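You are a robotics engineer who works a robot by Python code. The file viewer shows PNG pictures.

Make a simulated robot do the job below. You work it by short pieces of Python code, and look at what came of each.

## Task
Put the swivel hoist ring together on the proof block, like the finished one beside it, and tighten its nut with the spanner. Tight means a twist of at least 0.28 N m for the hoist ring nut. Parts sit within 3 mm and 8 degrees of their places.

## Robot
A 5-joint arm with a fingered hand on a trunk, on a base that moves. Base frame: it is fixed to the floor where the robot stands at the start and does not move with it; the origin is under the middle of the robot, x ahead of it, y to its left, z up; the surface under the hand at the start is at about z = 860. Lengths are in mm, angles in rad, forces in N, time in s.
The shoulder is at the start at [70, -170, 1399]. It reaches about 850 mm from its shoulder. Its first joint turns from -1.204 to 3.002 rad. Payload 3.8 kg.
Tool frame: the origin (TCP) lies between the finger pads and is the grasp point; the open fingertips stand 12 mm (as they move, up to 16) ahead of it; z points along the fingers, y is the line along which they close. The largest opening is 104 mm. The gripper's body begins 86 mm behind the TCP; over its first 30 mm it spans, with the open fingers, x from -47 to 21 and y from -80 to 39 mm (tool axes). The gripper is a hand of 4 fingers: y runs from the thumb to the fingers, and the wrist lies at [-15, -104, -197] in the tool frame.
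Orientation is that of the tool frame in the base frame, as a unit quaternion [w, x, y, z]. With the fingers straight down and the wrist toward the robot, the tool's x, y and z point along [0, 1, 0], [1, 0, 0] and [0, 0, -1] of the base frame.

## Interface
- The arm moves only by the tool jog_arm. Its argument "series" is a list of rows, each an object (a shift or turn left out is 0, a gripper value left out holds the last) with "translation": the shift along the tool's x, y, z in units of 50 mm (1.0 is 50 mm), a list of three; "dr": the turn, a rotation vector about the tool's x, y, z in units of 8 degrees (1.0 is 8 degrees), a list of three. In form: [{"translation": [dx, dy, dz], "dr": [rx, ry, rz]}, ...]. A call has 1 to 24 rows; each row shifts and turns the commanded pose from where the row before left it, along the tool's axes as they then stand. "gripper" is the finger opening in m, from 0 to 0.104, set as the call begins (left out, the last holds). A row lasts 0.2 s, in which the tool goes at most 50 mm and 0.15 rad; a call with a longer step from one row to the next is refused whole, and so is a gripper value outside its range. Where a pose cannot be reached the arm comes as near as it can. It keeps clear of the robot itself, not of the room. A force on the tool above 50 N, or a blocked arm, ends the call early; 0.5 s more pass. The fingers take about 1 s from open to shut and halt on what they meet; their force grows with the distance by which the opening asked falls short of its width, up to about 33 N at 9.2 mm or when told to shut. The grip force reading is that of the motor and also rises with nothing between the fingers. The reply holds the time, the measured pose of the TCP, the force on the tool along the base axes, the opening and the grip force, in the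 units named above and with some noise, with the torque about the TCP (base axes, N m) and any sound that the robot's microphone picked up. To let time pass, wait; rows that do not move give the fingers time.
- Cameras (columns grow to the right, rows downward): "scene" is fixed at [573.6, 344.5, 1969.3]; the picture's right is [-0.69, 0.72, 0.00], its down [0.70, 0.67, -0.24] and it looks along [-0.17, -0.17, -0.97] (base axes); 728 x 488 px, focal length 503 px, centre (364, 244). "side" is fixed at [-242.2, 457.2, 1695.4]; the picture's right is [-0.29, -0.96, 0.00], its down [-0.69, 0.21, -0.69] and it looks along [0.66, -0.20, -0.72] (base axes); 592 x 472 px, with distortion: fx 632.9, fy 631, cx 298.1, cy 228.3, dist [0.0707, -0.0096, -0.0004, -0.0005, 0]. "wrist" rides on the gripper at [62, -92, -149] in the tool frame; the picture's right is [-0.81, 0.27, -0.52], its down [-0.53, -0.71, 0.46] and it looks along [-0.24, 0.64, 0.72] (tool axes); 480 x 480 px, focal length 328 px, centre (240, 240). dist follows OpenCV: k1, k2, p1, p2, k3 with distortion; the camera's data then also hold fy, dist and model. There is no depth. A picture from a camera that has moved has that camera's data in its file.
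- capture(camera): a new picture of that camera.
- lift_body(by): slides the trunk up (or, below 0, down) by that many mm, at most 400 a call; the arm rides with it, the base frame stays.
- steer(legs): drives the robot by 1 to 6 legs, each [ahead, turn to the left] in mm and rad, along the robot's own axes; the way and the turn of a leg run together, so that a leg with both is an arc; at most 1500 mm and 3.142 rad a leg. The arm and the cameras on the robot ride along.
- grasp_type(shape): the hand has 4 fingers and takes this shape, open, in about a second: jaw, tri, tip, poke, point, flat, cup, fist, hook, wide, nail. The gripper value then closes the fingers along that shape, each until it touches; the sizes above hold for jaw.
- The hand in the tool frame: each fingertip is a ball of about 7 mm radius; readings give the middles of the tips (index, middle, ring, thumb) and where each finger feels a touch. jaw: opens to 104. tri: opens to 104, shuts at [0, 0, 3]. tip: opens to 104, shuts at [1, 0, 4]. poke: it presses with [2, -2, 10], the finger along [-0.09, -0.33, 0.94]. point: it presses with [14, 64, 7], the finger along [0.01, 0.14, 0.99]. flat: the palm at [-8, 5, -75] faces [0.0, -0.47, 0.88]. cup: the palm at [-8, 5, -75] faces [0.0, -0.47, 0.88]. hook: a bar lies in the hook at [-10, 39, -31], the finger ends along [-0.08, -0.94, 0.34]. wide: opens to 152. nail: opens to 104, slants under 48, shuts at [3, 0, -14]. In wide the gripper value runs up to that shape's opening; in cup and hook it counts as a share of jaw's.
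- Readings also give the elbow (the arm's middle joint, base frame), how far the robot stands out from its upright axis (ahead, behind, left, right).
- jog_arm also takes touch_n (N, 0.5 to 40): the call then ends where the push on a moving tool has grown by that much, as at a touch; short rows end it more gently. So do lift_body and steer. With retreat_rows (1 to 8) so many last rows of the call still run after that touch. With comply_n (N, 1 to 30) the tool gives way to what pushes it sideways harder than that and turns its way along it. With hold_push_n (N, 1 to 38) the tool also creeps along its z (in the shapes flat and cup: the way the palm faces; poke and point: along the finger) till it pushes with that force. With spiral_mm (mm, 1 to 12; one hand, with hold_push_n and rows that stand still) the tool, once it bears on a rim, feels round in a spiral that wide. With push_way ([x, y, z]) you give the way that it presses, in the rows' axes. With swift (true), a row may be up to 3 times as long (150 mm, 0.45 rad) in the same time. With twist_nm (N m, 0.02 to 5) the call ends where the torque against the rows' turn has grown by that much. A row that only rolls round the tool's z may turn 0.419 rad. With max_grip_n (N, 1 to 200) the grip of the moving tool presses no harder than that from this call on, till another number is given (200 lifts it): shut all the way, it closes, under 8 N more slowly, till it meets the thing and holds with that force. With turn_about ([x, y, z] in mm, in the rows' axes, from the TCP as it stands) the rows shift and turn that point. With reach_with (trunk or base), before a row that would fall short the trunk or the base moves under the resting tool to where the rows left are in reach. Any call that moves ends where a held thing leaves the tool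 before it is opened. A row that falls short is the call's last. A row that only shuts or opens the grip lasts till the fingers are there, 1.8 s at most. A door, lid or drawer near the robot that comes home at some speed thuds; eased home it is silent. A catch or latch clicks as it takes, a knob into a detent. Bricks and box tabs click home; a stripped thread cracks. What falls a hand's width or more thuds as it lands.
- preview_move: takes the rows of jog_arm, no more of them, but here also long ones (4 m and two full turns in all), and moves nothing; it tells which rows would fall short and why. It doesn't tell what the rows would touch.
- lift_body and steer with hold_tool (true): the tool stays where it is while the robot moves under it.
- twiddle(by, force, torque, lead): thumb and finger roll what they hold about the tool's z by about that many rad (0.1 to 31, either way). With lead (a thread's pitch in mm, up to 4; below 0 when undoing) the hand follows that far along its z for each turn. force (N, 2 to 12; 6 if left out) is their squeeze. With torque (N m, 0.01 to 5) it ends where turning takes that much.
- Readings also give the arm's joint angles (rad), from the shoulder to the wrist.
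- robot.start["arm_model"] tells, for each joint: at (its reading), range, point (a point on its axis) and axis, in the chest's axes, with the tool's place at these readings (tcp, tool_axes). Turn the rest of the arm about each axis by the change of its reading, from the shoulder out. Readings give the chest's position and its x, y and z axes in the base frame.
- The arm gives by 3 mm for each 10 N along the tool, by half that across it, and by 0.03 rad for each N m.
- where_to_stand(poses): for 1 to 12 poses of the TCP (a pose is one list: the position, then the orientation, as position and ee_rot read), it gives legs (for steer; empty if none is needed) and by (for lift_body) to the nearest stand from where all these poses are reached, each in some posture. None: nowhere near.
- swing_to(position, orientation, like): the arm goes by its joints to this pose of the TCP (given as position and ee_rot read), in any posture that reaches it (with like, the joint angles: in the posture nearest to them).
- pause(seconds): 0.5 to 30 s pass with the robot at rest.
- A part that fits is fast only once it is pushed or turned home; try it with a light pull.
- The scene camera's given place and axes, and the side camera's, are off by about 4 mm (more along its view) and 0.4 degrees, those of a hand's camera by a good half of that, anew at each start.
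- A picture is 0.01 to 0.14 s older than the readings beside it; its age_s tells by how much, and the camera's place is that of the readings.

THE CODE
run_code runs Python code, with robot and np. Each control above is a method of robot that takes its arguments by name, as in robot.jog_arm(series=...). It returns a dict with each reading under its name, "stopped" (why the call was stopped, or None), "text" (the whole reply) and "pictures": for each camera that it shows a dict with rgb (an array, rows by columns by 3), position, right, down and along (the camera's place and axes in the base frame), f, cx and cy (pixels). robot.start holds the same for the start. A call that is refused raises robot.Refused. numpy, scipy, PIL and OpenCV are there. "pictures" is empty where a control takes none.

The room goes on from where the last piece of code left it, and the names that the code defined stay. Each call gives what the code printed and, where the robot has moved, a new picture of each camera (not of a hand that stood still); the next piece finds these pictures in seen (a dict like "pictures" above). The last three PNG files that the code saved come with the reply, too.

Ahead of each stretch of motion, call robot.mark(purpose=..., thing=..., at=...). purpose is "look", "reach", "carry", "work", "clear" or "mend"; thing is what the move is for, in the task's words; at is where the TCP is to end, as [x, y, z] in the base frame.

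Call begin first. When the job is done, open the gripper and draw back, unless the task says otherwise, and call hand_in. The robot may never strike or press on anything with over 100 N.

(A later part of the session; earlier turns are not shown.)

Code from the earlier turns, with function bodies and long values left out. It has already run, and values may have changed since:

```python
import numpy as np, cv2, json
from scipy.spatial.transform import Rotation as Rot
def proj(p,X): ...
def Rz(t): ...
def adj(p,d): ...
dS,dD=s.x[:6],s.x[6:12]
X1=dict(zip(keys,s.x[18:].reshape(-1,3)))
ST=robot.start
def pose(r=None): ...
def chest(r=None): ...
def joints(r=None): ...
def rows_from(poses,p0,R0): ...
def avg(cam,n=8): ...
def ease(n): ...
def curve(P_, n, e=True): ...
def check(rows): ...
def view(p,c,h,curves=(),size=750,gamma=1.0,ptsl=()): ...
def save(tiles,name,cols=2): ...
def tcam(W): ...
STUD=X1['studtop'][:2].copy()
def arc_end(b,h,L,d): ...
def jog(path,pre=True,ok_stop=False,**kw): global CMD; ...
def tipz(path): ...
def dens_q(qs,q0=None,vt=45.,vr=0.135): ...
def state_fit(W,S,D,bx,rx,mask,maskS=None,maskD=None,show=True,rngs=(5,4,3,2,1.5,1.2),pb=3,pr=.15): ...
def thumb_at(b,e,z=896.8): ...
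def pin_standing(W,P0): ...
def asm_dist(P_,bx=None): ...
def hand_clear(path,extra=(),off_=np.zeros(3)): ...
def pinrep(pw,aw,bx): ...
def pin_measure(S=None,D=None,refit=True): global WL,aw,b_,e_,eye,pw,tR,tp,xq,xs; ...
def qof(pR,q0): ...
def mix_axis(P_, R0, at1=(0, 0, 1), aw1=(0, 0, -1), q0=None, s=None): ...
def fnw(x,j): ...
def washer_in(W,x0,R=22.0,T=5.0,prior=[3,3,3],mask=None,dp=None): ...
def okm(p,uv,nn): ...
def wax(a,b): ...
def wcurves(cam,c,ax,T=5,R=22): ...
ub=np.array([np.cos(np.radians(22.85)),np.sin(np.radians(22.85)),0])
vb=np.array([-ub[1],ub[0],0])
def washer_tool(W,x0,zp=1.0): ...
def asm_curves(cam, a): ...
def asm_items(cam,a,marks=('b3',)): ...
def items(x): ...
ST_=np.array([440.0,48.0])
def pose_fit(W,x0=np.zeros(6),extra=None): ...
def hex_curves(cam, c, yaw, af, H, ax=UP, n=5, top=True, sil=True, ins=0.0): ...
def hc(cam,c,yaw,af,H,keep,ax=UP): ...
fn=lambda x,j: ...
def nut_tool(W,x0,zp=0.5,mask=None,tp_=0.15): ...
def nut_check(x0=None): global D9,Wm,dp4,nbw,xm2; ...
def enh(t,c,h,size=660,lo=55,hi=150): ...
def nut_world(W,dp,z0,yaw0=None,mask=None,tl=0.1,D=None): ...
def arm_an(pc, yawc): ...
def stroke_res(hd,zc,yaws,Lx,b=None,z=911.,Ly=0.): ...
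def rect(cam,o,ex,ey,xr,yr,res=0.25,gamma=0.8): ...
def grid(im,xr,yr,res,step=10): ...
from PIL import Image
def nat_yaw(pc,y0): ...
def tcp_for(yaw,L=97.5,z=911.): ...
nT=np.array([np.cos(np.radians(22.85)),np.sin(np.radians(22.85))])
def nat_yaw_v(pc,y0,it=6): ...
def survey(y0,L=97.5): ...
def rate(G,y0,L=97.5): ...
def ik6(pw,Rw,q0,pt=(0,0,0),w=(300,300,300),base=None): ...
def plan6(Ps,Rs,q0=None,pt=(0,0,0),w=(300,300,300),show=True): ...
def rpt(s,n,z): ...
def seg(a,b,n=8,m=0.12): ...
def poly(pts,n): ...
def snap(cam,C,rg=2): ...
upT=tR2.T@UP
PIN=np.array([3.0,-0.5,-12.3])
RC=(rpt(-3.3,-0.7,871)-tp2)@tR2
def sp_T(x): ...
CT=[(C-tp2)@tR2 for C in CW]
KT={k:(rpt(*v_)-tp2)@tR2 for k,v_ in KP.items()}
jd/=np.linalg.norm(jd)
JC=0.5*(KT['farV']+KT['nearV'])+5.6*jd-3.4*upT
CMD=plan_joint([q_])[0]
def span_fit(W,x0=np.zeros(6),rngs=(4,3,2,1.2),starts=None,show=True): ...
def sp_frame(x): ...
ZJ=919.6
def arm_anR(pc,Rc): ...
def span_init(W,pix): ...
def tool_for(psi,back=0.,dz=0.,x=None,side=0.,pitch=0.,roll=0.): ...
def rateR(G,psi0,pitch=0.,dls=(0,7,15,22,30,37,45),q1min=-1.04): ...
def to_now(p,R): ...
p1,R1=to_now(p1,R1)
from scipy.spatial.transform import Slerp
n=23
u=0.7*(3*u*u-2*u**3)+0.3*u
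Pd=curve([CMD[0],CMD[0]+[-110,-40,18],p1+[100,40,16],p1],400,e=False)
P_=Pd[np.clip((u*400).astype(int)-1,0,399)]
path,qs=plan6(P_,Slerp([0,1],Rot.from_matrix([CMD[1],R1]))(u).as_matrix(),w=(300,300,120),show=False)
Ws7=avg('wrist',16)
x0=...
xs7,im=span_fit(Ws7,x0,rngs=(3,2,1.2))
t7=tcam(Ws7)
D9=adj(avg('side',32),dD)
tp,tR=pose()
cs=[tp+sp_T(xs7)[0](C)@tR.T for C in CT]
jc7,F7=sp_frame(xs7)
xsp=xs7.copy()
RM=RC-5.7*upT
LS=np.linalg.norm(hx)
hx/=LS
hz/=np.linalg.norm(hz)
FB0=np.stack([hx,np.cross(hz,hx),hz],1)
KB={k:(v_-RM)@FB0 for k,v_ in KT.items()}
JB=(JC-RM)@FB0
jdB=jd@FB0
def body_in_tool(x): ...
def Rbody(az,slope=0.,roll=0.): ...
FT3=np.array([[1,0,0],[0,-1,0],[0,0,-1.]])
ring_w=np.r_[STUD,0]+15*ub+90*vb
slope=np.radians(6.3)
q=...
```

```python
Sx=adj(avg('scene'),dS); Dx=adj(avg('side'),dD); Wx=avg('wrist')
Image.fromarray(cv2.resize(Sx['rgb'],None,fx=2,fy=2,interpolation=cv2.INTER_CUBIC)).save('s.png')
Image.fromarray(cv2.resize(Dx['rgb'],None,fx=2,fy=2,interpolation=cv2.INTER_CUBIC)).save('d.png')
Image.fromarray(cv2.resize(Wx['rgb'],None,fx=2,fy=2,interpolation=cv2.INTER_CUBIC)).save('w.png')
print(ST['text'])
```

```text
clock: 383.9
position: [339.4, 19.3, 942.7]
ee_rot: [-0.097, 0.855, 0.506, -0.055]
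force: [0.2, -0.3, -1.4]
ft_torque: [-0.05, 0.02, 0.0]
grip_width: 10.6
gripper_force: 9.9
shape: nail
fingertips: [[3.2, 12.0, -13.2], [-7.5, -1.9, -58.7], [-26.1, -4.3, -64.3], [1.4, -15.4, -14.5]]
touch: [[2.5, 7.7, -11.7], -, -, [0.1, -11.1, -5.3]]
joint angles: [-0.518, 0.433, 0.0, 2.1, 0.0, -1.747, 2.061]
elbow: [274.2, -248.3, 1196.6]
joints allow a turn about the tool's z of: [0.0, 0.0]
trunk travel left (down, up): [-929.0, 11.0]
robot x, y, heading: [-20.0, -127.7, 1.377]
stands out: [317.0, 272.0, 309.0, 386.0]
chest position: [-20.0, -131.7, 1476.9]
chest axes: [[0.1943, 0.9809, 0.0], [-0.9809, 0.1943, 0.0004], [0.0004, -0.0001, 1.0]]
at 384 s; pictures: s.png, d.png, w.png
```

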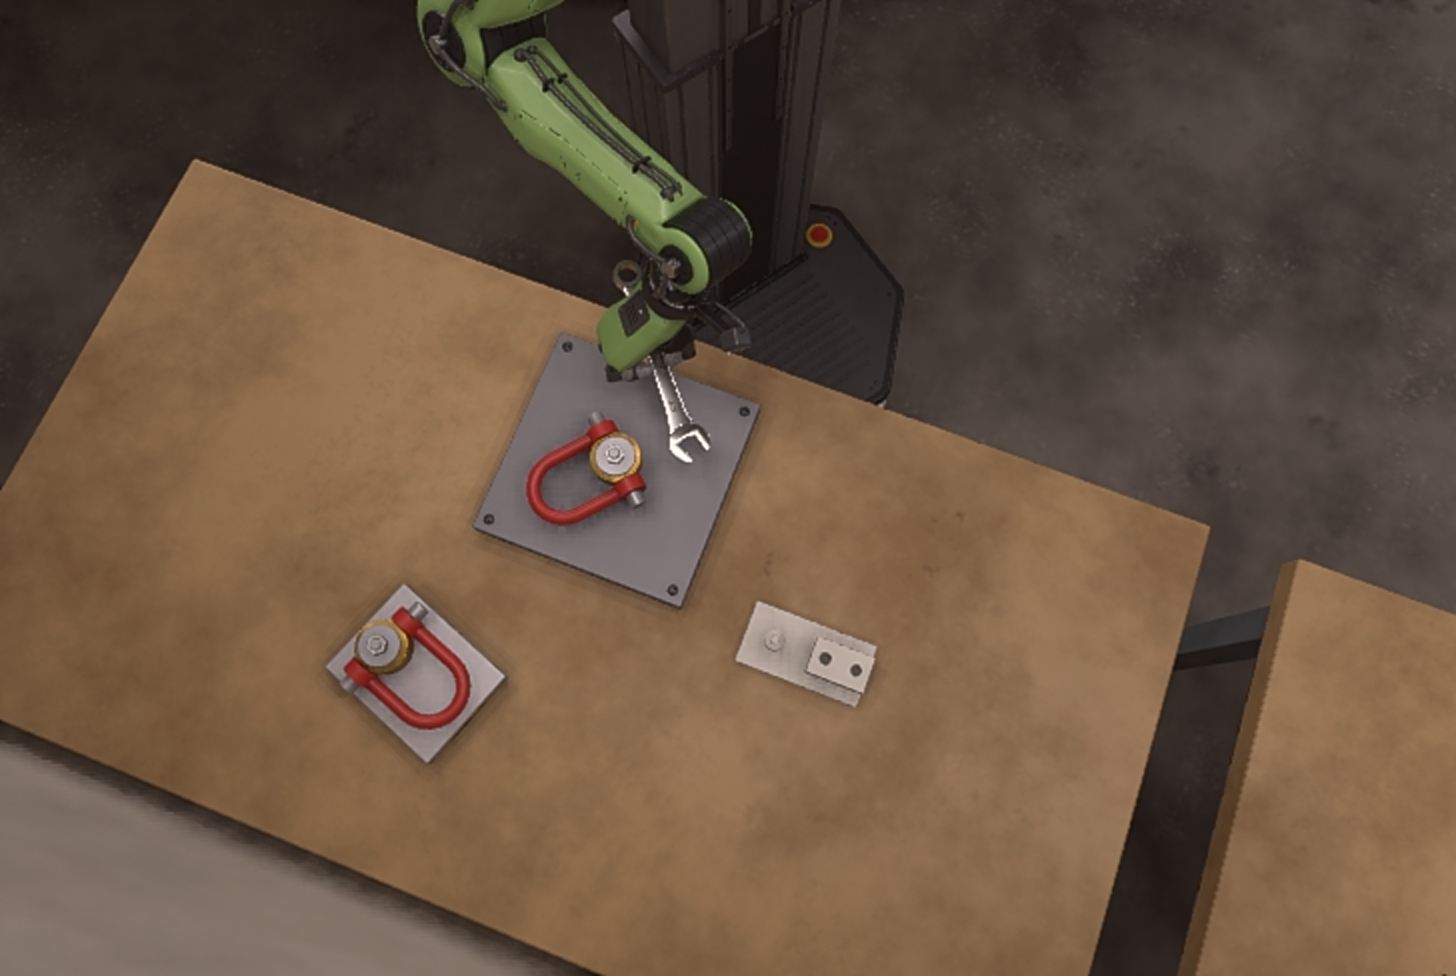

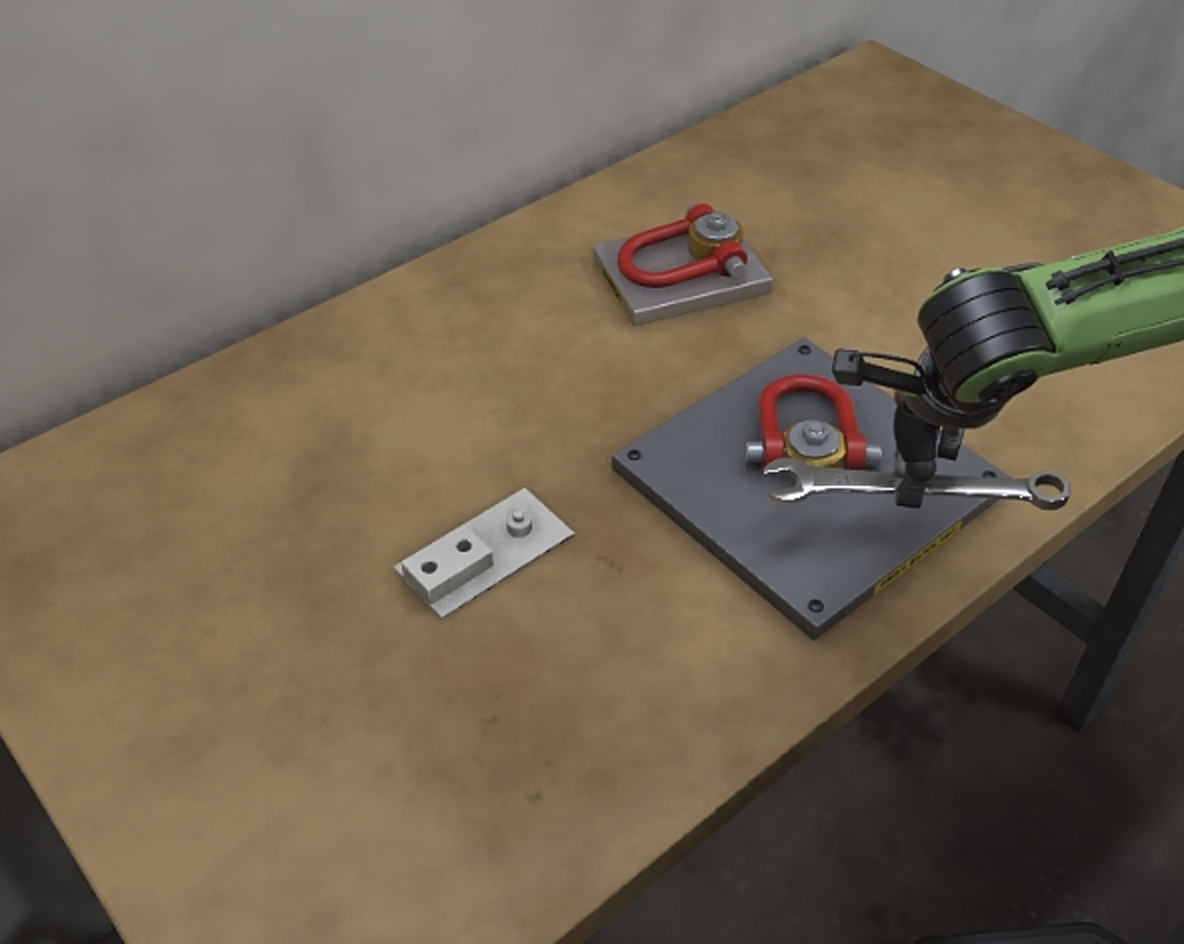

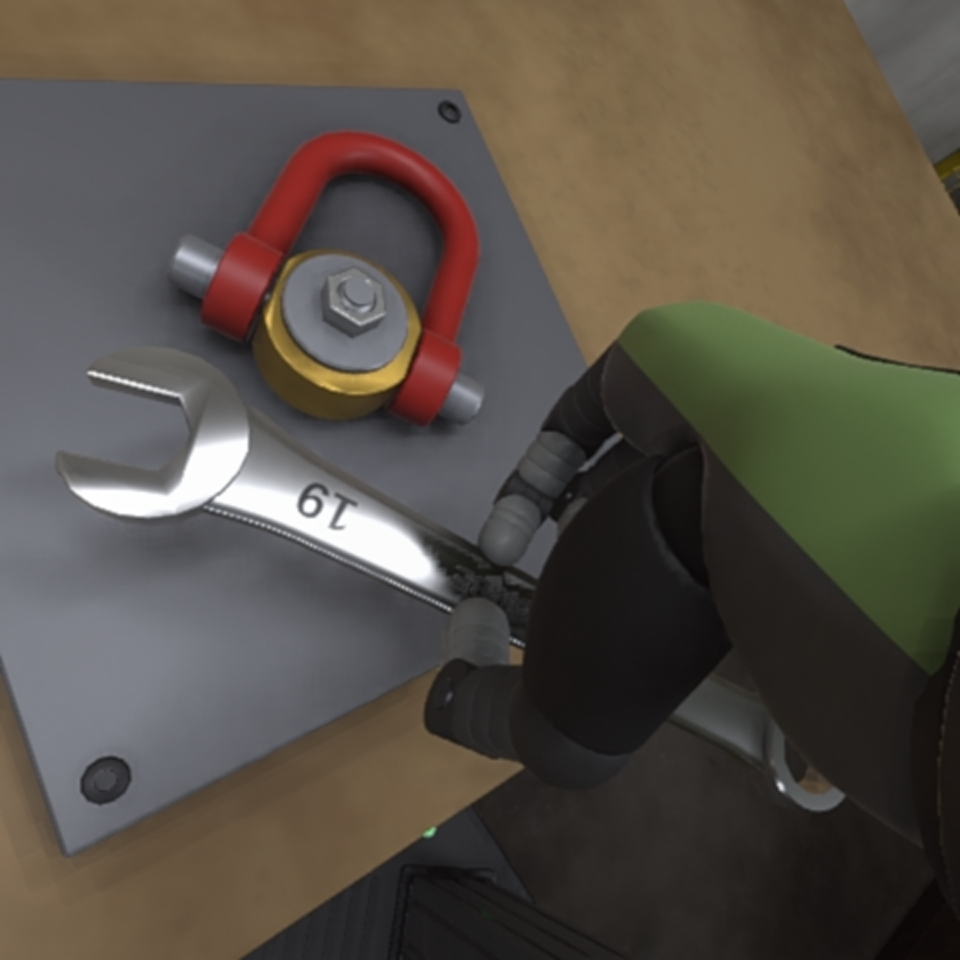

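```python
pb,Rb_=body_in_tool(xsp); p_,R_=pose()
Rs_now=R_@Rb_; print('spanner now: ring',p_+R_@pb,'az,slope,roll',np.degrees(Rot.from_matrix(Rs_now).as_euler('ZYX')))
S0=np.r_[ST_,0]
c0,h0=chest()
def lay(kind,u,v,az):
    # returns ring centre and body rotation
    if kind=='ring':
        sl=np.arcsin((887.0-865.0)/201); R=Rbody(az,sl); rc=S0+u*ub+v*vb; rc[2]=887.0
    else:
        sl=-np.arcsin((884-866)/201); R=Rbody(az,sl); jc=S0+u*ub+v*vb; jc[2]=884; rc=jc-R@JB
    return rc,R
def tool_from_body(rc,R,pb,Rb_):
    Rw=R@Rb_.T; return rc-Rw@pb,Rw
out=[]
for kind,vs,azs in [('ring',[100],range(100,175,10)),('jaw',[-100],range(60,150,10))]:
  for v in vs:
    for u in [-100,-70,-40,0,40,80]:
      for az in azs:
        rc,R=lay(kind,u,v,np.radians(az)); p,Rw=tool_from_body(rc,R,pb,Rb_)
        far=rc+R@JB if kind=='ring' else rc
        if far[:2]@nT<275: continue
        best=None
        for zc in [1476.9,1440,1400,1360]:
            cc=c0.copy(); cc[2]=zc
            q,e,d=ik6(p,Rw,joints() if kind=='jaw' else np.array([0,0.26,1.45,-1.19,0.75]),base=(cc,h0))
            if d<0.3 and (best is None or np.linalg.norm(e)<np.linalg.norm(best[1])-0.5): best=(q,e,zc)
        if best is not None and np.linalg.norm(best[1])<5: print(kind,u,v,az,'tcp',p.round(0),'q',best[0].round(2),'res',best[1].round(1),best[2])
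```

```text
spanner now: ring [292.63 -75.29 961.35] az,slope,roll [64.3   5.76 -4.45]
ring -70 100 100 tcp [319. 217. 867.] q [ 0.01  0.27  1.87 -1.78  1.27] res [ 3.6  1.2 -0.9] 1360
ring -70 100 110 tcp [301. 212. 867.] q [-0.03  0.24  1.92 -1.73  1.11] res [ 3.6  1.8 -1.2] 1360
ring -70 100 120 tcp [284. 204. 867.] q [-0.07  0.21  1.97 -1.69  0.94] res [ 3.1  2.1 -1.5] 1360
ring -70 100 130 tcp [269. 194. 867.] q [-0.12  0.19  2.02 -1.65  0.78] res [ 2.3  2.1 -1.4] 1360
ring -40 100 100 tcp [347. 228. 867.] q [ 0.06  0.3   1.8  -1.75  1.26] res [ 1.5  0.6 -0.4] 1360
ring -40 100 110 tcp [329. 224. 867.] q [ 0.02  0.28  1.85 -1.72  1.1 ] res [ 1.5  0.8 -0.6] 1360
ring -40 100 120 tcp [312. 216. 867.] q [-0.03  0.26  1.91 -1.68  0.94] res [ 1.2  0.8 -0.6] 1360
ring -40 100 130 tcp [297. 206. 867.] q [-0.08  0.24  1.96 -1.64  0.78] res [ 0.5  0.5 -0.3] 1360
ring -40 100 140 tcp [284. 193. 867.] q [-0.14  0.2   1.89 -1.47  0.62] res [ 0.2  0.2 -0.2] 1400
ring 0 100 100 tcp [383. 244. 867.] q [ 0.12  0.33  1.56 -1.58  1.24] res [ 0.3  0.1 -0.1] 1400
ring 0 100 110 tcp [366. 239. 867.] q [ 0.07  0.31  1.63 -1.54  1.09] res [ 0.2  0.1 -0.1] 1400
ring 0 100 120 tcp [349. 232. 867.] q [ 0.03  0.27  1.55 -1.37  0.93] res [ 0.5  0.4 -0.3] 1440
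ring 0 100 130 tcp [334. 221. 867.] q [-0.01  0.23  1.47 -1.21  0.77] res [ 0.4  0.3 -0.2] 1476.9
ring 0 100 140 tcp [321. 208. 867.] q [-0.06  0.22  1.53 -1.18  0.61] res [-0.6 -0.7  0.5] 1476.9
ring 0 100 150 tcp [310. 193. 867.] q [-0.12  0.21  1.59 -1.16  0.45] res [-1.2 -2.3  1.6] 1476.9
ring 40 100 100 tcp [420. 260. 867.] q [ 0.21  0.34  1.28 -1.38  1.21] res [-0.3 -0.1  0.1] 1440
ring 40 100 110 tcp [402. 255. 867.] q [ 0.19  0.3   1.19 -1.22  1.05] res [ 0.3  0.2 -0.1] 1476.9
ring 40 100 120 tcp [386. 247. 867.] q [ 0.13  0.29  1.28 -1.2   0.91] res [-0.4 -0.3  0.2] 1476.9
ring 40 100 130 tcp [371. 237. 867.] q [ 0.07  0.27  1.36 -1.18  0.76] res [-1.2 -1.2  0.8] 1476.9
ring 40 100 140 tcp [358. 224. 867.] q [ 0.01  0.26  1.43 -1.16  0.6 ] res [-1.9 -2.6  1.8] 1476.9
ring 80 100 100 tcp [457. 275. 867.] q [ 0.36  0.35  0.91 -1.15  1.16] res [-0.3 -0.1  0.1] 1476.9
ring 80 100 110 tcp [439. 270. 867.] q [ 0.29  0.33  1.02 -1.15  1.02] res [-1.  -0.6  0.4] 1476.9
ring 80 100 120 tcp [423. 263. 867.] q [ 0.22  0.32  1.13 -1.14  0.88] res [-1.7 -1.4  1. ] 1476.9
ring 80 100 130 tcp [408. 252. 867.] q [ 0.16  0.31  1.22 -1.13  0.73] res [-2.5 -2.7  1.8] 1476.9
jaw -100 -100 100 tcp [ 403. -175.  868.] q [-1.11  0.77  1.64 -0.38  2.02] res [ 3.3 -1.5  1. ] 1476.9
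jaw -100 -100 110 tcp [ 419. -170.  868.] q [-1.1   0.81  1.57 -0.26  1.88] res [ 2.1 -0.6  0.4] 1476.9
jaw -100 -100 120 tcp [ 434. -163.  868.] q [-1.08  0.83  1.51 -0.15  1.74] res [-0.1  0.  -0. ] 1476.9
jaw -100 -100 130 tcp [ 447. -154.  868.] q [-1.05  0.85  1.46 -0.06  1.59] res [-3.  -0.1  0.1] 1476.9
jaw -70 -100 90 tcp [ 415. -164.  868.] q [-1.08  0.77  1.66 -0.48  2.17] res [ 2.2 -1.4  1. ] 1476.9
jaw -70 -100 100 tcp [ 431. -163.  868.] q [-1.08  0.81  1.59 -0.35  2.05] res [ 1.6 -0.8  0.5] 1476.9
jaw -70 -100 110 tcp [ 447. -159.  868.] q [-1.06  0.84  1.52 -0.23  1.91] res [ 0.2 -0.1  0. ] 1476.9
jaw -70 -100 120 tcp [ 461. -152.  868.] q [-1.04  0.86  1.46 -0.12  1.76] res [-2.1  0.3 -0.2] 1476.9
jaw -70 -100 140 tcp [ 486. -131.  868.] q [-1.13  1.07  1.47  0.04  1.66] res [-2.4 -0.3  0.1] 1440
jaw -40 -100 80 tcp [ 426. -151.  868.] q [-1.05  0.76  1.68 -0.59  2.32] res [ 0.7 -0.6  0.4] 1476.9
jaw -40 -100 90 tcp [ 442. -153.  868.] q [-1.05  0.81  1.61 -0.45  2.2 ] res [ 0.6 -0.4  0.3] 1476.9
jaw -40 -100 100 tcp [ 459. -151.  868.] q [-1.04  0.84  1.53 -0.32  2.07] res [-0.2  0.1 -0. ] 1476.9
jaw -40 -100 110 tcp [ 474. -147.  868.] q [-1.02  0.87  1.46 -0.19  1.92] res [-1.7  0.5 -0.3] 1476.9
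jaw -40 -100 120 tcp [ 489. -140.  868.] q [-0.99  0.88  1.39 -0.09  1.77] res [-4.3  0.5 -0.3] 1476.9
jaw -40 -100 130 tcp [ 502. -131.  868.] q [-1.12  1.07  1.45 -0.    1.82] res [-1.6  0.1 -0.1] 1440
jaw 0 -100 70 tcp [ 447. -132.  868.] q [-1.12  0.91  1.81 -0.74  2.64] res [-0.6  1.1 -0.8] 1440
jaw 0 -100 80 tcp [ 463. -136.  868.] q [-1.15  0.97  1.75 -0.59  2.55] res [-0.1  0.1 -0.1] 1440
jaw 0 -100 90 tcp [ 479. -137.  868.] q [-1.    0.84  1.53 -0.41  2.22] res [-1.6  1.1 -0.8] 1476.9
jaw 0 -100 100 tcp [ 495. -136.  868.] q [-1.15  1.06  1.61 -0.37  2.29] res [-0.8 -1.7  0.9] 1440
jaw 0 -100 110 tcp [ 511. -131.  868.] q [-1.13  1.07  1.5  -0.17  2.15] res [-0.2  0.1 -0.1] 1440
jaw 0 -100 120 tcp [ 526. -125.  868.] q [-1.09  1.07  1.42 -0.05  1.98] res [-2.4  0.5 -0.4] 1440
jaw 40 -100 70 tcp [ 484. -116.  868.] q [-1.08  0.95  1.73 -0.67  2.67] res [-1.6  3.4 -2.3] 1440
jaw 40 -100 80 tcp [ 500. -120.  868.] q [-1.1   1.01  1.66 -0.52  2.57] res [-1.4  2.2 -1.5] 1440
jaw 40 -100 90 tcp [ 516. -122.  868.] q [-1.11  1.05  1.57 -0.38  2.44] res [-1.4  1.5 -1. ] 1440
jaw 40 -100 100 tcp [ 532. -120.  868.] q [-1.09  1.07  1.48 -0.24  2.29] res [-2.   1.4 -1. ] 1440
jaw 40 -100 110 tcp [ 548. -116.  868.] q [-1.05  1.06  1.39 -0.11  2.12] res [-3.7  1.5 -1. ] 1440
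at 384 s; pictures: none, as the robot has not moved
```

```python
Ry=lambda a:Rot.from_rotvec([0,a,0]).as_matrix()
GP=np.array([0,-2.3,3.3]); SG=110.
def grip_model(delta,s=SG,roll=0.):
    Rbt=FT3@Ry(delta)@Rot.from_rotvec([roll,0,0]).as_matrix()   # body axes in tool frame
    return GP-Rbt@np.array([s,0,0.]),Rbt
AJ=np.arctan2(jdB[1],jdB[0])
def tight_pose(psi,gm,back=0.,dz=0.,side=0.,pitch=0.,roll=0.):
    R=Rbody(psi-AJ,pitch,roll); jc=np.r_[ST_,ZJ+dz]-back*Rz(psi)[:,0]+side*Rz(psi)[:,1]
    return tool_from_body(jc-R@JB,R,*gm)
def resG(G,p,Rw):
    c,s=np.cos(G[:,2]),np.sin(G[:,2]); Rb=np.zeros((len(G),3,3)); Rb[:,0,0]=c;Rb[:,0,1]=s;Rb[:,1,0]=-s;Rb[:,1,1]=c;Rb[:,2,2]=1
    with np.errstate(invalid='ignore'):
        return np.stack(arm_anR((Rb@(p-np.c_[G[:,:2],G[:,3]])[...,None])[...,0],Rb@Rw),1)
Ls=np.arange(-300,121,10.); Ds=np.radians(np.arange(-30,41,2.)); Zs=np.arange(1330,1487,6.)
G=np.array([[*arc_end(c0,h0,L,d)[0],h0+d,z,L,d] for L in Ls for d in Ds for z in Zs])
res=[]
for psi0 in (125,65):
  for delta in (-6,-3,0,3,6):
    gm=grip_model(np.radians(delta))
    O=np.array([resG(G,*tight_pose(np.radians(psi0-dl),gm)) for dl in (0,12,25,37,50)]+[resG(G,*tight_pose(np.radians(psi0),gm,back=32))])
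    ok=np.isfinite(O).all((0,2))&(O[...,0].min(0)>-1.04)&(O[...,2].max(0)<2.38)&(O[...,1].min(0)>0)&(G[:,:2]@nT<-60)
    sc=np.where(ok,np.abs(O[...,3]).max(0),99)
    i=np.argmin(sc); print(psi0,delta,'best',G[i,:2].round(0),np.degrees(G[i,2]).round(0),G[i,3],'L',G[i,4],'res',O[:,i,3].round(1),'q',O[0,i,:3].round(2),'n<1.2:',(sc<1.2).sum())
    res.append((psi0,delta,sc))
```

```text
125 -6 best [ -31. -211.] 85.0 1462.0 L -80.0 res [-0.3 -0.1 -0.3 -0.3  0.5 -0. ] q [-0.73  0.88  1.86] n<1.2: 16
125 -3 best [ -33. -231.] 87.0 1468.0 L -100.0 res [-0.1  0.  -0.2 -0.4  0.1 -0.3] q [-0.73  0.89  1.82] n<1.2: 17
125 0 best [ -33. -271.] 91.0 1480.0 L -140.0 res [ 0.4  0.4  0.2 -0.   0.4  0. ] q [-0.7   0.87  1.74] n<1.2: 13
125 3 best [ -32. -291.] 93.0 1480.0 L -160.0 res [ 0.4  0.5  0.3 -0.   0.1 -0.4] q [-0.71  0.89  1.72] n<1.2: 8
125 6 best [ -28. -331.] 97.0 1486.0 L -200.0 res [ 0.6  0.8  0.7  0.3  0.4 -0.3] q [-0.69  0.89  1.65] n<1.2: 5
65 -6 best [ -47. -430.] 91.0 1402.0 L -300.0 res [-5.2 -3.5 -0.4  3.   4.6 -2.9] q [0.31 0.46 1.33] n<1.2: 0
65 -3 best [ -42. -430.] 93.0 1420.0 L -300.0 res [-3.7 -2.4  0.4  3.4  5.1 -1.7] q [0.24 0.47 1.35] n<1.2: 0
65 0 best [ -47. -430.] 91.0 1342.0 L -300.0 res [-4.2 -4.3 -2.4  0.6  4.4 -1.9] q [0.27 0.51 1.59] n<1.2: 0
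65 3 best [ -37. -430.] 95.0 1438.0 L -300.0 res [-4.  -3.3 -1.1  1.7  3.6 -2.6] q [0.15 0.48 1.41] n<1.2: 0
65 6 best [ -31. -430.] 97.0 1450.0 L -300.0 res [-3.5 -2.9 -0.9  1.7  3.6 -2.4] q [0.09 0.49 1.43] n<1.2: 0
at 384 s; pictures: none, as the robot has not moved
```

```python
print(np.degrees(Rot.from_matrix((Rbody(0,np.radians(6.3))@grip_model(np.radians(6.3))[1].T)).as_euler('ZYX')),np.degrees(Rot.from_matrix((Rbody(0,np.radians(6.3))@grip_model(np.radians(-6.3))[1].T)).as_euler('ZYX')))
for psi0,delta,sc in res[:4]:
    i=np.argmin(sc); gm=grip_model(np.radians(delta)); print('delta',delta,'stand',G[i].round(2))
    for u in (-70,-40,0,40,80):
        row=[]
        for az in (90,100,110,120,130,140):
            rc,R=lay('ring',u,100,np.radians(az)); p,Rw=tool_from_body(rc,R,*gm)
            zs=np.arange(1150,1487,4.); Gz=np.tile(G[i,:4],(len(zs),1)); Gz[:,3]=zs; o=resG(Gz,p,Rw)
            a=np.where(np.isfinite(o).all(1)&(o[:,2]>0.35)&(o[:,2]<2.3),np.abs(o[:,3]),99); k=np.argmin(a+0.002*np.abs(zs-G[i,3]))
            row.append('%d:%5.1f@%d q3=%.1f'%(az,o[k,3],zs[k],o[k,2]))
        print('  u',u,' | '.join(row))
```

```text
[  0.   0. 180.] [  0.   12.6 180. ]
delta -6 stand [ -31.41 -210.85    1.48 1462.    -80.      0.1 ]
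  u -70 90:-29.4@1202 q3=1.8 | 100:-32.3@1182 q3=1.9 | 110:-34.2@1170 q3=2.0 | 120:-34.8@1198 q3=2.1 | 130:-33.2@1462 q3=1.5 | 140:-29.3@1462 q3=1.6
  u -40 90:-26.2@1198 q3=1.7 | 100:-28.0@1178 q3=1.9 | 110:-28.7@1154 q3=2.0 | 120:-28.0@1150 q3=2.1 | 130:-25.6@1150 q3=2.2 | 140:-21.4@1178 q3=2.3
  u 0 90:-22.9@1198 q3=1.6 | 100:-23.4@1178 q3=1.7 | 110:-22.7@1150 q3=1.9 | 120:-20.6@1150 q3=2.0 | 130:-16.7@1150 q3=2.1 | 140:-10.7@1150 q3=2.2
  u 40 90:-20.7@1202 q3=1.5 | 100:-20.1@1178 q3=1.6 | 110:-18.1@1154 q3=1.8 | 120:-14.7@1150 q3=1.9 | 130: -9.7@1150 q3=2.0 | 140: -2.6@1150 q3=2.1
  u 80 90:-19.7@1206 q3=1.3 | 100:-17.9@1182 q3=1.5 | 110:-14.9@1158 q3=1.6 | 120:-10.4@1150 q3=1.8 | 130: -4.4@1150 q3=1.9 | 140:  0.1@1218 q3=2.0
delta -3 stand [ -32.53 -230.83    1.51 1468.   -100.      0.14]
  u -70 90:-26.1@1194 q3=1.8 | 100:-28.0@1174 q3=1.9 | 110:-28.8@1150 q3=2.0 | 120:-28.3@1150 q3=2.1 | 130:-26.0@1150 q3=2.3 | 140:-22.2@1198 q3=2.3
  u -40 90:-23.0@1194 q3=1.7 | 100:-23.9@1170 q3=1.8 | 110:-23.6@1150 q3=2.0 | 120:-21.9@1150 q3=2.1 | 130:-18.5@1150 q3=2.2 | 140:-13.0@1150 q3=2.3
  u 0 90:-19.8@1194 q3=1.6 | 100:-19.5@1170 q3=1.7 | 110:-17.9@1150 q3=1.9 | 120:-14.9@1150 q3=2.0 | 130:-10.3@1150 q3=2.1 | 140: -3.6@1150 q3=2.2
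  u 40 90:-17.8@1198 q3=1.4 | 100:-16.4@1174 q3=1.6 | 110:-13.7@1150 q3=1.8 | 120: -9.5@1150 q3=1.9 | 130: -3.8@1150 q3=2.0 | 140: -0.0@1222 q3=2.0
  u 80 90:-17.0@1202 q3=1.3 | 100:-14.5@1178 q3=1.5 | 110:-10.8@1154 q3=1.6 | 120: -5.7@1150 q3=1.8 | 130: -0.0@1182 q3=1.8 | 140: -0.1@1298 q3=1.8
delta 0 stand [ -32.68 -270.87    1.58 1480.   -140.      0.21]
  u -70 90:-21.3@1190 q3=1.7 | 100:-22.1@1170 q3=1.8 | 110:-21.7@1150 q3=2.0 | 120:-19.9@1150 q3=2.1 | 130:-16.5@1150 q3=2.2 | 140:-11.2@1150 q3=2.3
  u -40 90:-18.6@1190 q3=1.6 | 100:-18.5@1170 q3=1.8 | 110:-17.2@1150 q3=1.9 | 120:-14.4@1150 q3=2.0 | 130:-10.0@1150 q3=2.1 | 140: -3.8@1150 q3=2.2
  u 0 90:-16.1@1194 q3=1.5 | 100:-14.8@1170 q3=1.6 | 110:-12.3@1150 q3=1.8 | 120: -8.4@1150 q3=1.9 | 130: -2.9@1150 q3=2.0 | 140: -0.1@1230 q3=2.0
  u 40 90:-14.7@1198 q3=1.3 | 100:-12.3@1174 q3=1.5 | 110: -8.8@1150 q3=1.7 | 120: -3.8@1150 q3=1.8 | 130:  0.1@1214 q3=1.8 | 140: -0.1@1310 q3=1.8
  u 80 90:-14.5@1202 q3=1.2 | 100:-11.1@1182 q3=1.3 | 110: -6.6@1158 q3=1.5 | 120: -0.8@1150 q3=1.7 | 130:  0.1@1282 q3=1.6 | 140: -0.1@1370 q3=1.5
delta 3 stand [ -31.7  -290.87    1.62 1480.   -160.      0.24]
  u -70 90:-18.5@1186 q3=1.7 | 100:-18.5@1162 q3=1.8 | 110:-17.2@1150 q3=1.9 | 120:-14.5@1150 q3=2.0 | 130:-10.3@1150 q3=2.1 | 140: -4.1@1150 q3=2.2
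  u -40 90:-15.9@1186 q3=1.6 | 100:-15.0@1162 q3=1.8 | 110:-12.8@1150 q3=1.9 | 120: -9.3@1150 q3=2.0 | 130: -4.1@1150 q3=2.1 | 140: -0.1@1206 q3=2.1
  u 0 90:-13.5@1190 q3=1.5 | 100:-11.5@1166 q3=1.6 | 110: -8.2@1150 q3=1.8 | 120: -3.6@1150 q3=1.9 | 130: -0.0@1210 q3=1.9 | 140: -0.1@1302 q3=1.8
  u 40 90:-12.2@1194 q3=1.3 | 100: -9.2@1170 q3=1.5 | 110: -5.0@1150 q3=1.6 | 120: -0.0@1178 q3=1.7 | 130: -0.1@1290 q3=1.7 | 140:  0.1@1366 q3=1.6
  u 80 90:-12.2@1194 q3=1.1 | 100: -8.2@1174 q3=1.3 | 110: -3.1@1154 q3=1.5 | 120: -0.0@1250 q3=1.5 | 130: -0.0@1342 q3=1.4 | 140:  0.1@1422 q3=1.2
at 384 s; pictures: none, as the robot has not moved
```

```python
for psi0,delta,sc in res[:5]:
    i=np.argmin(sc); gm=grip_model(np.radians(delta)); print('delta',delta,'stand',G[i].round(2))
    for u in (-100,-70,-40,0):
        row=[]
        for az in (80,90,100,110,120):
            rc,R=lay('jaw',u,-100,np.radians(az)); p,Rw=tool_from_body(rc,R,*gm)
            zs=np.arange(1250,1487,4.); Gz=np.tile(G[i,:4],(len(zs),1)); Gz[:,3]=zs; o=resG(Gz,p,Rw)
            a=np.where(np.isfinite(o).all(1)&(o[:,2]>0.35)&(o[:,2]<2.3)&(o[:,0]>-1.1),np.abs(o[:,3]),99); k=np.argmin(a+0.01*np.abs(zs-G[i,3]))
            row.append('%d:%5.1f@%d q1=%.2f'%(az,o[k,3],zs[k],o[k,0]))
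        print('  u',u,' | '.join(row))
print('present stand, left')
for delta in (-3,0,3,6):
    gm=grip_model(np.radians(delta)); print('delta',delta)
    for u in (0,40,80):
        row=[]
        for az in (100,110,120,130,140):
            rc,R=lay('ring',u,100,np.radians(az)); p,Rw=tool_from_body(rc,R,*gm)
            zs=np.arange(1150,1487,4.); Gz=np.tile(np.r_[c0[:2],h0,0],(len(zs),1)); Gz[:,3]=zs; o=resG(Gz,p,Rw)
            a=np.where(np.isfinite(o).all(1)&(o[:,2]>0.35)&(o[:,2]<2.3),np.abs(o[:,3]),99); k=np.argmin(a+0.002*np.abs(zs-1477))
            row.append('%d:%5.1f@%d q3=%.1f'%(az,o[k,3],zs[k],o[k,2]))
        print('  u',u,' | '.join(row))
```

```text
delta -6 stand [ -31.41 -210.85    1.48 1462.    -80.      0.1 ]
  u -100 80: -9.1@1378 q1=-1.10 | 90:-14.1@1410 q1=-1.09 | 100:-16.7@1430 q1=-1.10 | 110:-17.8@1462 q1=-1.04 | 120:-16.9@1486 q1=-0.98
  u -70 80: -3.1@1378 q1=-1.10 | 90: -9.1@1406 q1=-1.10 | 100:-12.8@1426 q1=-1.09 | 110:-14.7@1462 q1=-1.02 | 120:-14.2@1486 q1=-0.95
  u -40 80:  0.2@1394 q1=-1.04 | 90: -4.8@1406 q1=-1.09 | 100: -9.1@1422 q1=-1.09 | 110:-11.7@1462 q1=-0.99 | 120:-11.4@1486 q1=-0.91
  u 0 80:  0.2@1442 q1=-0.87 | 90: -0.0@1410 q1=-1.06 | 100: -4.6@1418 q1=-1.09 | 110: -7.7@1462 q1=-0.94 | 120: -7.6@1486 q1=-0.85
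delta -3 stand [ -32.53 -230.83    1.51 1468.   -100.      0.14]
  u -100 80: -9.8@1378 q1=-1.10 | 90:-14.6@1410 q1=-1.10 | 100:-17.1@1434 q1=-1.09 | 110:-17.8@1470 q1=-1.02 | 120:-16.7@1486 q1=-0.99
  u -70 80: -4.5@1382 q1=-1.09 | 90:-10.1@1410 q1=-1.09 | 100:-13.5@1430 q1=-1.09 | 110:-14.9@1470 q1=-0.99 | 120:-14.1@1486 q1=-0.95
  u -40 80: -0.3@1390 q1=-1.07 | 90: -5.7@1406 q1=-1.10 | 100:-10.0@1426 q1=-1.09 | 110:-12.0@1470 q1=-0.97 | 120:-11.4@1486 q1=-0.92
  u 0 80: -0.1@1438 q1=-0.89 | 90: -0.9@1406 q1=-1.09 | 100: -5.7@1422 q1=-1.09 | 110: -8.1@1470 q1=-0.92 | 120: -7.6@1486 q1=-0.85
delta 0 stand [ -32.68 -270.87    1.58 1480.   -140.      0.21]
  u -100 80: -7.9@1370 q1=-1.09 | 90:-13.3@1402 q1=-1.10 | 100:-16.3@1426 q1=-1.10 | 110:-17.3@1482 q1=-0.97 | 120:-16.2@1486 q1=-0.97
  u -70 80: -2.5@1374 q1=-1.09 | 90: -9.1@1406 q1=-1.09 | 100:-12.8@1426 q1=-1.09 | 110:-14.4@1482 q1=-0.94 | 120:-13.7@1486 q1=-0.94
  u -40 80:  0.0@1394 q1=-1.04 | 90: -5.1@1406 q1=-1.09 | 100: -9.4@1422 q1=-1.10 | 110:-11.6@1482 q1=-0.92 | 120:-11.1@1486 q1=-0.91
  u 0 80: -0.1@1442 q1=-0.87 | 90: -0.5@1406 q1=-1.09 | 100: -5.6@1422 q1=-1.08 | 110: -7.8@1482 q1=-0.86 | 120: -7.4@1486 q1=-0.84
delta 3 stand [ -31.7  -290.87    1.62 1480.   -160.      0.24]
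  u -100 80: -8.8@1366 q1=-1.10 | 90:-14.4@1402 q1=-1.10 | 100:-17.1@1426 q1=-1.10 | 110:-17.7@1482 q1=-0.97 | 120:-16.5@1486 q1=-0.97
  u -70 80: -3.9@1374 q1=-1.10 | 90:-10.3@1406 q1=-1.09 | 100:-13.8@1426 q1=-1.09 | 110:-15.0@1482 q1=-0.95 | 120:-14.1@1486 q1=-0.94
  u -40 80:  0.0@1382 q1=-1.09 | 90: -6.5@1406 q1=-1.10 | 100:-10.7@1426 q1=-1.09 | 110:-12.3@1482 q1=-0.92 | 120:-11.5@1486 q1=-0.91
  u 0 80: -0.1@1430 q1=-0.91 | 90: -2.1@1406 q1=-1.10 | 100: -7.1@1434 q1=-1.04 | 110: -8.6@1486 q1=-0.85 | 120: -7.9@1486 q1=-0.84
delta 6 stand [ -27.66 -330.73    1.69 1486.   -200.      0.31]
  u -100 80: -6.6@1354 q1=-1.10 | 90:-13.4@1394 q1=-1.09 | 100:-16.8@1422 q1=-1.09 | 110:-17.7@1486 q1=-0.94 | 120:-16.5@1486 q1=-0.96
  u -70 80: -2.3@1366 q1=-1.09 | 90: -9.4@1398 q1=-1.10 | 100:-13.6@1422 q1=-1.09 | 110:-15.1@1486 q1=-0.92 | 120:-14.2@1486 q1=-0.93
  u -40 80: -0.1@1386 q1=-1.05 | 90: -6.0@1402 q1=-1.10 | 100:-10.7@1422 q1=-1.09 | 110:-12.5@1486 q1=-0.89 | 120:-11.7@1486 q1=-0.90
  u 0 80: -0.2@1430 q1=-0.90 | 90: -2.2@1406 q1=-1.09 | 100: -7.3@1434 q1=-1.03 | 110: -8.9@1486 q1=-0.84 | 120: -8.2@1486 q1=-0.83
present stand, left
delta -3
  u 0 100:-25.4@1150 q3=2.1 | 110:-24.9@1150 q3=2.2 | 120:-22.6@1150 q3=2.3 | 130:-19.8@1218 q3=2.3 | 140:-15.3@1262 q3=2.3
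  u 40 100:-19.8@1150 q3=2.0 | 110:-17.8@1150 q3=2.1 | 120:-14.1@1150 q3=2.2 | 130: -8.3@1150 q3=2.3 | 140: -4.3@1218 q3=2.3
  u 80 100:-15.7@1150 q3=1.8 | 110:-12.5@1150 q3=2.0 | 120: -7.7@1150 q3=2.1 | 130: -0.9@1150 q3=2.2 | 140: -0.1@1258 q3=2.1
delta 0
  u 0 100:-22.6@1150 q3=2.1 | 110:-21.3@1150 q3=2.2 | 120:-18.3@1162 q3=2.3 | 130:-15.4@1230 q3=2.3 | 140:-10.8@1270 q3=2.3
  u 40 100:-16.7@1150 q3=2.0 | 110:-14.0@1150 q3=2.1 | 120: -9.5@1150 q3=2.2 | 130: -3.3@1158 q3=2.3 | 140: -0.1@1230 q3=2.3
  u 80 100:-12.5@1150 q3=1.9 | 110: -8.6@1150 q3=2.0 | 120: -3.1@1150 q3=2.1 | 130:  0.0@1222 q3=2.1 | 140:  0.1@1310 q3=2.0
delta 3
  u 0 100:-19.7@1150 q3=2.1 | 110:-17.5@1150 q3=2.2 | 120:-14.5@1186 q3=2.3 | 130:-11.1@1238 q3=2.3 | 140: -6.5@1274 q3=2.3
  u 40 100:-13.5@1150 q3=2.0 | 110:-10.1@1150 q3=2.1 | 120: -4.8@1150 q3=2.2 | 130:  0.1@1190 q3=2.3 | 140:  0.0@1286 q3=2.2
  u 80 100: -9.2@1150 q3=1.9 | 110: -4.7@1150 q3=2.0 | 120: -0.1@1186 q3=2.1 | 130:  0.1@1278 q3=2.0 | 140: -0.1@1366 q3=1.9
delta 6
  u 0 100:-16.7@1150 q3=2.2 | 110:-13.6@1150 q3=2.3 | 120:-10.7@1202 q3=2.3 | 130: -7.1@1246 q3=2.3 | 140: -2.1@1274 q3=2.3
  u 40 100:-10.3@1150 q3=2.1 | 110: -6.1@1150 q3=2.2 | 120: -0.1@1150 q3=2.3 | 130: -0.1@1254 q3=2.2 | 140:  0.1@1338 q3=2.0
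  u 80 100: -5.8@1150 q3=1.9 | 110: -0.7@1150 q3=2.0 | 120: -0.1@1250 q3=2.0 | 130:  0.1@1326 q3=1.9 | 140: -0.1@1422 q3=1.7
at 384 s; pictures: none, as the robot has not moved
```

```python
def lay_right(u,v,az):
    # neck on the block's right edge, ring on the table
    d=np.array([np.cos(az),np.sin(az),0]); sv=d@vb; se=201.-(124+v)/sv
    al=np.arcsin((882.6-866.8)/se); ro=np.arctan(np.tan(al)*(d@ub)/sv)
    R=Rbody(az,-al,ro); jc=S0+u*ub+v*vb; jc[2]=882.6+(201-se)*np.sin(al); return jc-R@JB,R
for u,az in [(-20,80),(-10,80),(0,80),(-10,84),(0,84),(10,84),(10,88)]:
    rc,R=lay_right(u,-102,np.radians(az)); p,Rw=tool_from_body(rc,R,pb,Rb_)
    q,e,d=ik6(p,Rw,np.array([-1.05,0.8,1.6,-0.5,2.3]))
    s='u %d az %d ring %s tcp %s q %s res %s'%(u,az,rc.round(0),p.round(0),q.round(2),e.round(1))
    for psi0,delta,sc in res[1:3]:
        i=np.argmin(sc); pg,Rg=tool_from_body(rc,R,*grip_model(np.radians(delta)))
        zs=np.arange(1250,1487,2.); Gz=np.tile(G[i,:4],(len(zs),1)); Gz[:,3]=zs; o=resG(Gz,pg,Rg)
        a=np.where(np.isfinite(o).all(1)&(o[:,2]<2.3)&(o[:,0]>-1.1),np.abs(o[:,3]),99); k=np.argmin(a)
        s+=' || d%d %.1f@%d q1 %.2f'%(delta,o[k,3],zs[k],o[k,0])
    print(s)
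```

```text
u -20 az 80 ring [ 426. -251.  867.] tcp [ 445. -145.  868.] q [-1.04  0.8   1.62 -0.5   2.36] res [-1.8  1.7 -1.1] || d-3 -0.0@1454 q1 -0.90 || d0 0.1@1456 q1 -0.88
u -10 az 80 ring [ 436. -247.  867.] tcp [ 454. -142.  868.] q [-1.03  0.81  1.6  -0.49  2.36] res [-2.2  2.1 -1.4] || d-3 -0.0@1468 q1 -0.85 || d0 0.0@1470 q1 -0.83
u 0 az 80 ring [ 445. -243.  867.] tcp [ 463. -138.  868.] q [-1.02  0.82  1.58 -0.47  2.37] res [-2.7  2.6 -1.7] || d-3 0.1@1480 q1 -0.80 || d0 -0.1@1484 q1 -0.78
u -10 az 84 ring [ 449. -249.  867.] tcp [ 461. -142.  868.] q [-1.03  0.82  1.58 -0.44  2.31] res [-2.2  1.9 -1.3] || d-3 0.1@1448 q1 -0.93 || d0 0.0@1452 q1 -0.91
u 0 az 84 ring [ 459. -245.  867.] tcp [ 470. -139.  868.] q [-1.01  0.83  1.56 -0.43  2.32] res [-2.7  2.3 -1.6] || d-3 -0.1@1464 q1 -0.87 || d0 -0.0@1466 q1 -0.85
u 10 az 84 ring [ 468. -241.  867.] tcp [ 479. -135.  868.] q [-1.    0.84  1.53 -0.42  2.32] res [-3.2  2.7 -1.8] || d-3 -0.1@1478 q1 -0.81 || d0 -0.0@1480 q1 -0.80
u 10 az 88 ring [ 482. -242.  867.] tcp [ 486. -135.  868.] q [-1.    0.85  1.51 -0.37  2.26] res [-3.4  2.5 -1.7] || d-3 -0.0@1458 q1 -0.89 || d0 0.0@1460 q1 -0.88
at 384 s; pictures: none, as the robot has not moved
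```

```python
rcL,RL=lay_right(-12,-102,np.radians(81)); gpt=pb+Rb_@np.array([SG,0,0.])
gL=rcL+RL@np.array([SG,0,0.]); g0=CMD[0]+CMD[1]@gpt; Rb0=CMD[1]@Rb_
n=20; P_=curve([g0,g0+[25,-35,6],np.r_[gL[:2]+[-25,25],g0[2]+2],np.r_[gL[:2],930],gL+[0,0,16]],n)
sl=Slerp([0,1],Rot.from_matrix([Rb0,RL])); tt=np.clip(ease(n)*1.1,0,1)
path,qs=plan6(P_,[sl(t).as_matrix()@Rb_.T for t in tt],pt=gpt,w=(150,300,200))
SPB=np.array([[-15,0,-5.7],[0,0,-5.7],[60,0,-3],[110,0,-3],[160,0,-3],[185,-18,-3.4],[185,16,-3.4],[200,-22,-3.4],[218,-8,-3.4],[212,15,-3.4],[200,21,-3.4]])
for (p,R),q in zip(path,qs):
    X=p+(R@(pb[:,None]+Rb_@SPB.T)).T; print(p.round(0),q.round(2),'jaw',X[7:].mean(0).round(0),'ring z %.0f'%X[0,2],'clear %.0f'%asm_dist(X).min(),np.degrees(Rot.from_matrix(R@Rb_).as_euler('ZYX')).round(1))
print(hand_clear(path)); print(check(rows_from(path,*CMD)))
```

```text
orient. resid [[-0.8, 0.1, -0.1], [-1.7, 0.2, -0.2], [-2.7, 0.3, -0.3], [-3.8, 0.4, -0.5], [-4.8, 0.5, -0.7], [-5.8, 0.7, -0.9], [-6.6, 0.8, -1.2], [-7.1, 1.0, -1.5], [-7.2, 1.3, -1.9], [-6.9, 1.5, -2.2], [-6.0, 1.6, -2.5], [-4.6, 1.6, -2.5], [-3.2, 1.4, -2.2], [-4.6, 0.4, -0.6], [-5.6, -0.4, 0.7], [-5.7, -0.8, 1.3], [-4.3, -0.6, 1.0], [-1.4, 0.5, -0.7], [-2.0, 0.6, -0.9], [-2.4, 0.7, -1.0]]
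[346.  12. 939.] [-0.55  0.46  2.1  -1.69  2.08] jaw [386. 105. 935.] ring z 952 clear 35 [65.3  4.9 -5. ]
[350.   6. 940.] [-0.58  0.48  2.1  -1.67  2.09] jaw [389.  99. 937.] ring z 952 clear 32 [66.   4.4 -5.5]
[355.  -2. 940.] [-0.61  0.5   2.11 -1.64  2.1 ] jaw [393.  92. 938.] ring z 951 clear 29 [66.7  3.9 -6.1]
[361. -10. 941.] [-0.65  0.53  2.11 -1.6   2.12] jaw [397.  84. 939.] ring z 950 clear 25 [67.6  3.4 -6.8]
[368. -20. 941.] [-0.69  0.56  2.12 -1.56  2.15] jaw [402.  75. 940.] ring z 949 clear 20 [68.6  2.7 -7.3]
[375. -30. 941.] [-0.74  0.6   2.12 -1.51  2.18] jaw [407.  66. 942.] ring z 947 clear 17 [69.7  1.9 -7.8]
[382. -40. 940.] [-0.79  0.64  2.11 -1.44  2.22] jaw [412.  56. 942.] ring z 945 clear 18 [70.9  1.1 -8.1]
[389. -51. 939.] [-0.85  0.69  2.11 -1.37  2.26] jaw [417.  45. 943.] ring z 942 clear 17 [72.2  0.2 -8.1]
[397. -62. 938.] [-0.91  0.74  2.09 -1.29  2.31] jaw [423.  35. 944.] ring z 939 clear 17 [73.5 -0.8 -7.8]
[404. -74. 937.] [-0.97  0.8   2.07 -1.19  2.37] jaw [428.  24. 944.] ring z 935 clear 19 [75.  -1.8 -7. ]
[412. -85. 935.] [-1.04  0.86  2.04 -1.08  2.44] jaw [433.  13. 944.] ring z 931 clear 25 [76.4 -2.8 -5.7]
[419. -96. 932.] [-1.1   0.92  2.01 -0.97  2.51] jaw [439.   3. 943.] ring z 927 clear 29 [77.6 -3.7 -3.9]
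[ 426. -106.  929.] [-1.15  0.97  1.96 -0.86  2.56] jaw [444.  -7. 941.] ring z 922 clear 28 [78.5 -4.2 -1.9]
[ 434. -116.  925.] [-1.15  0.97  1.94 -0.84  2.56] jaw [452. -17. 935.] ring z 920 clear 28 [78.1 -3.4 -2.6]
[ 440. -125.  920.] [-1.15  0.97  1.9  -0.82  2.55] jaw [459. -26. 930.] ring z 916 clear 31 [78.  -2.9 -3. ]
[ 446. -132.  914.] [-1.15  0.96  1.86 -0.77  2.54] jaw [464. -34. 923.] ring z 910 clear 30 [78.4 -2.9 -2.5]
[ 450. -138.  906.] [-1.15  0.95  1.8  -0.67  2.53] jaw [466. -39. 918.] ring z 901 clear 21 [79.6 -3.8 -0.9]
[ 453. -141.  898.] [-1.15  0.94  1.73 -0.54  2.5 ] jaw [466. -42. 913.] ring z 888 clear 9 [81.4 -5.8  1.7]
[ 454. -142.  891.] [-1.11  0.9   1.7  -0.53  2.45] jaw [467. -43. 906.] ring z 880 clear 1 [81.5 -5.9  1.1]
[ 454. -143.  884.] [-1.09  0.87  1.67 -0.53  2.42] jaw [467. -44. 900.] ring z 874 clear -6 [81.5 -6.   0.6]
[61, 59, 56, 55, 55, 57, 61, 64, 62, 61, 58, 55, 52, 48, 43, 37, 29, 20, 13, 6]
would fall short: row 16 (row 16: joint 1 at its end (1 is at the shoulder); short by 11.0 mm and 0.017 rad; another posture of the arm reaches the last pose; with reach_with the robot looks for a place from which the rows are in reach)
fingertips at the last pose, as now bent (base frame): [[466.0, -145.0, 899.0], [463.0, -164.0, 945.0], [459.0, -183.0, 947.0], [440.0, -142.0, 909.0]]
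False
at 384 s; pictures: scene, wrist, side
```

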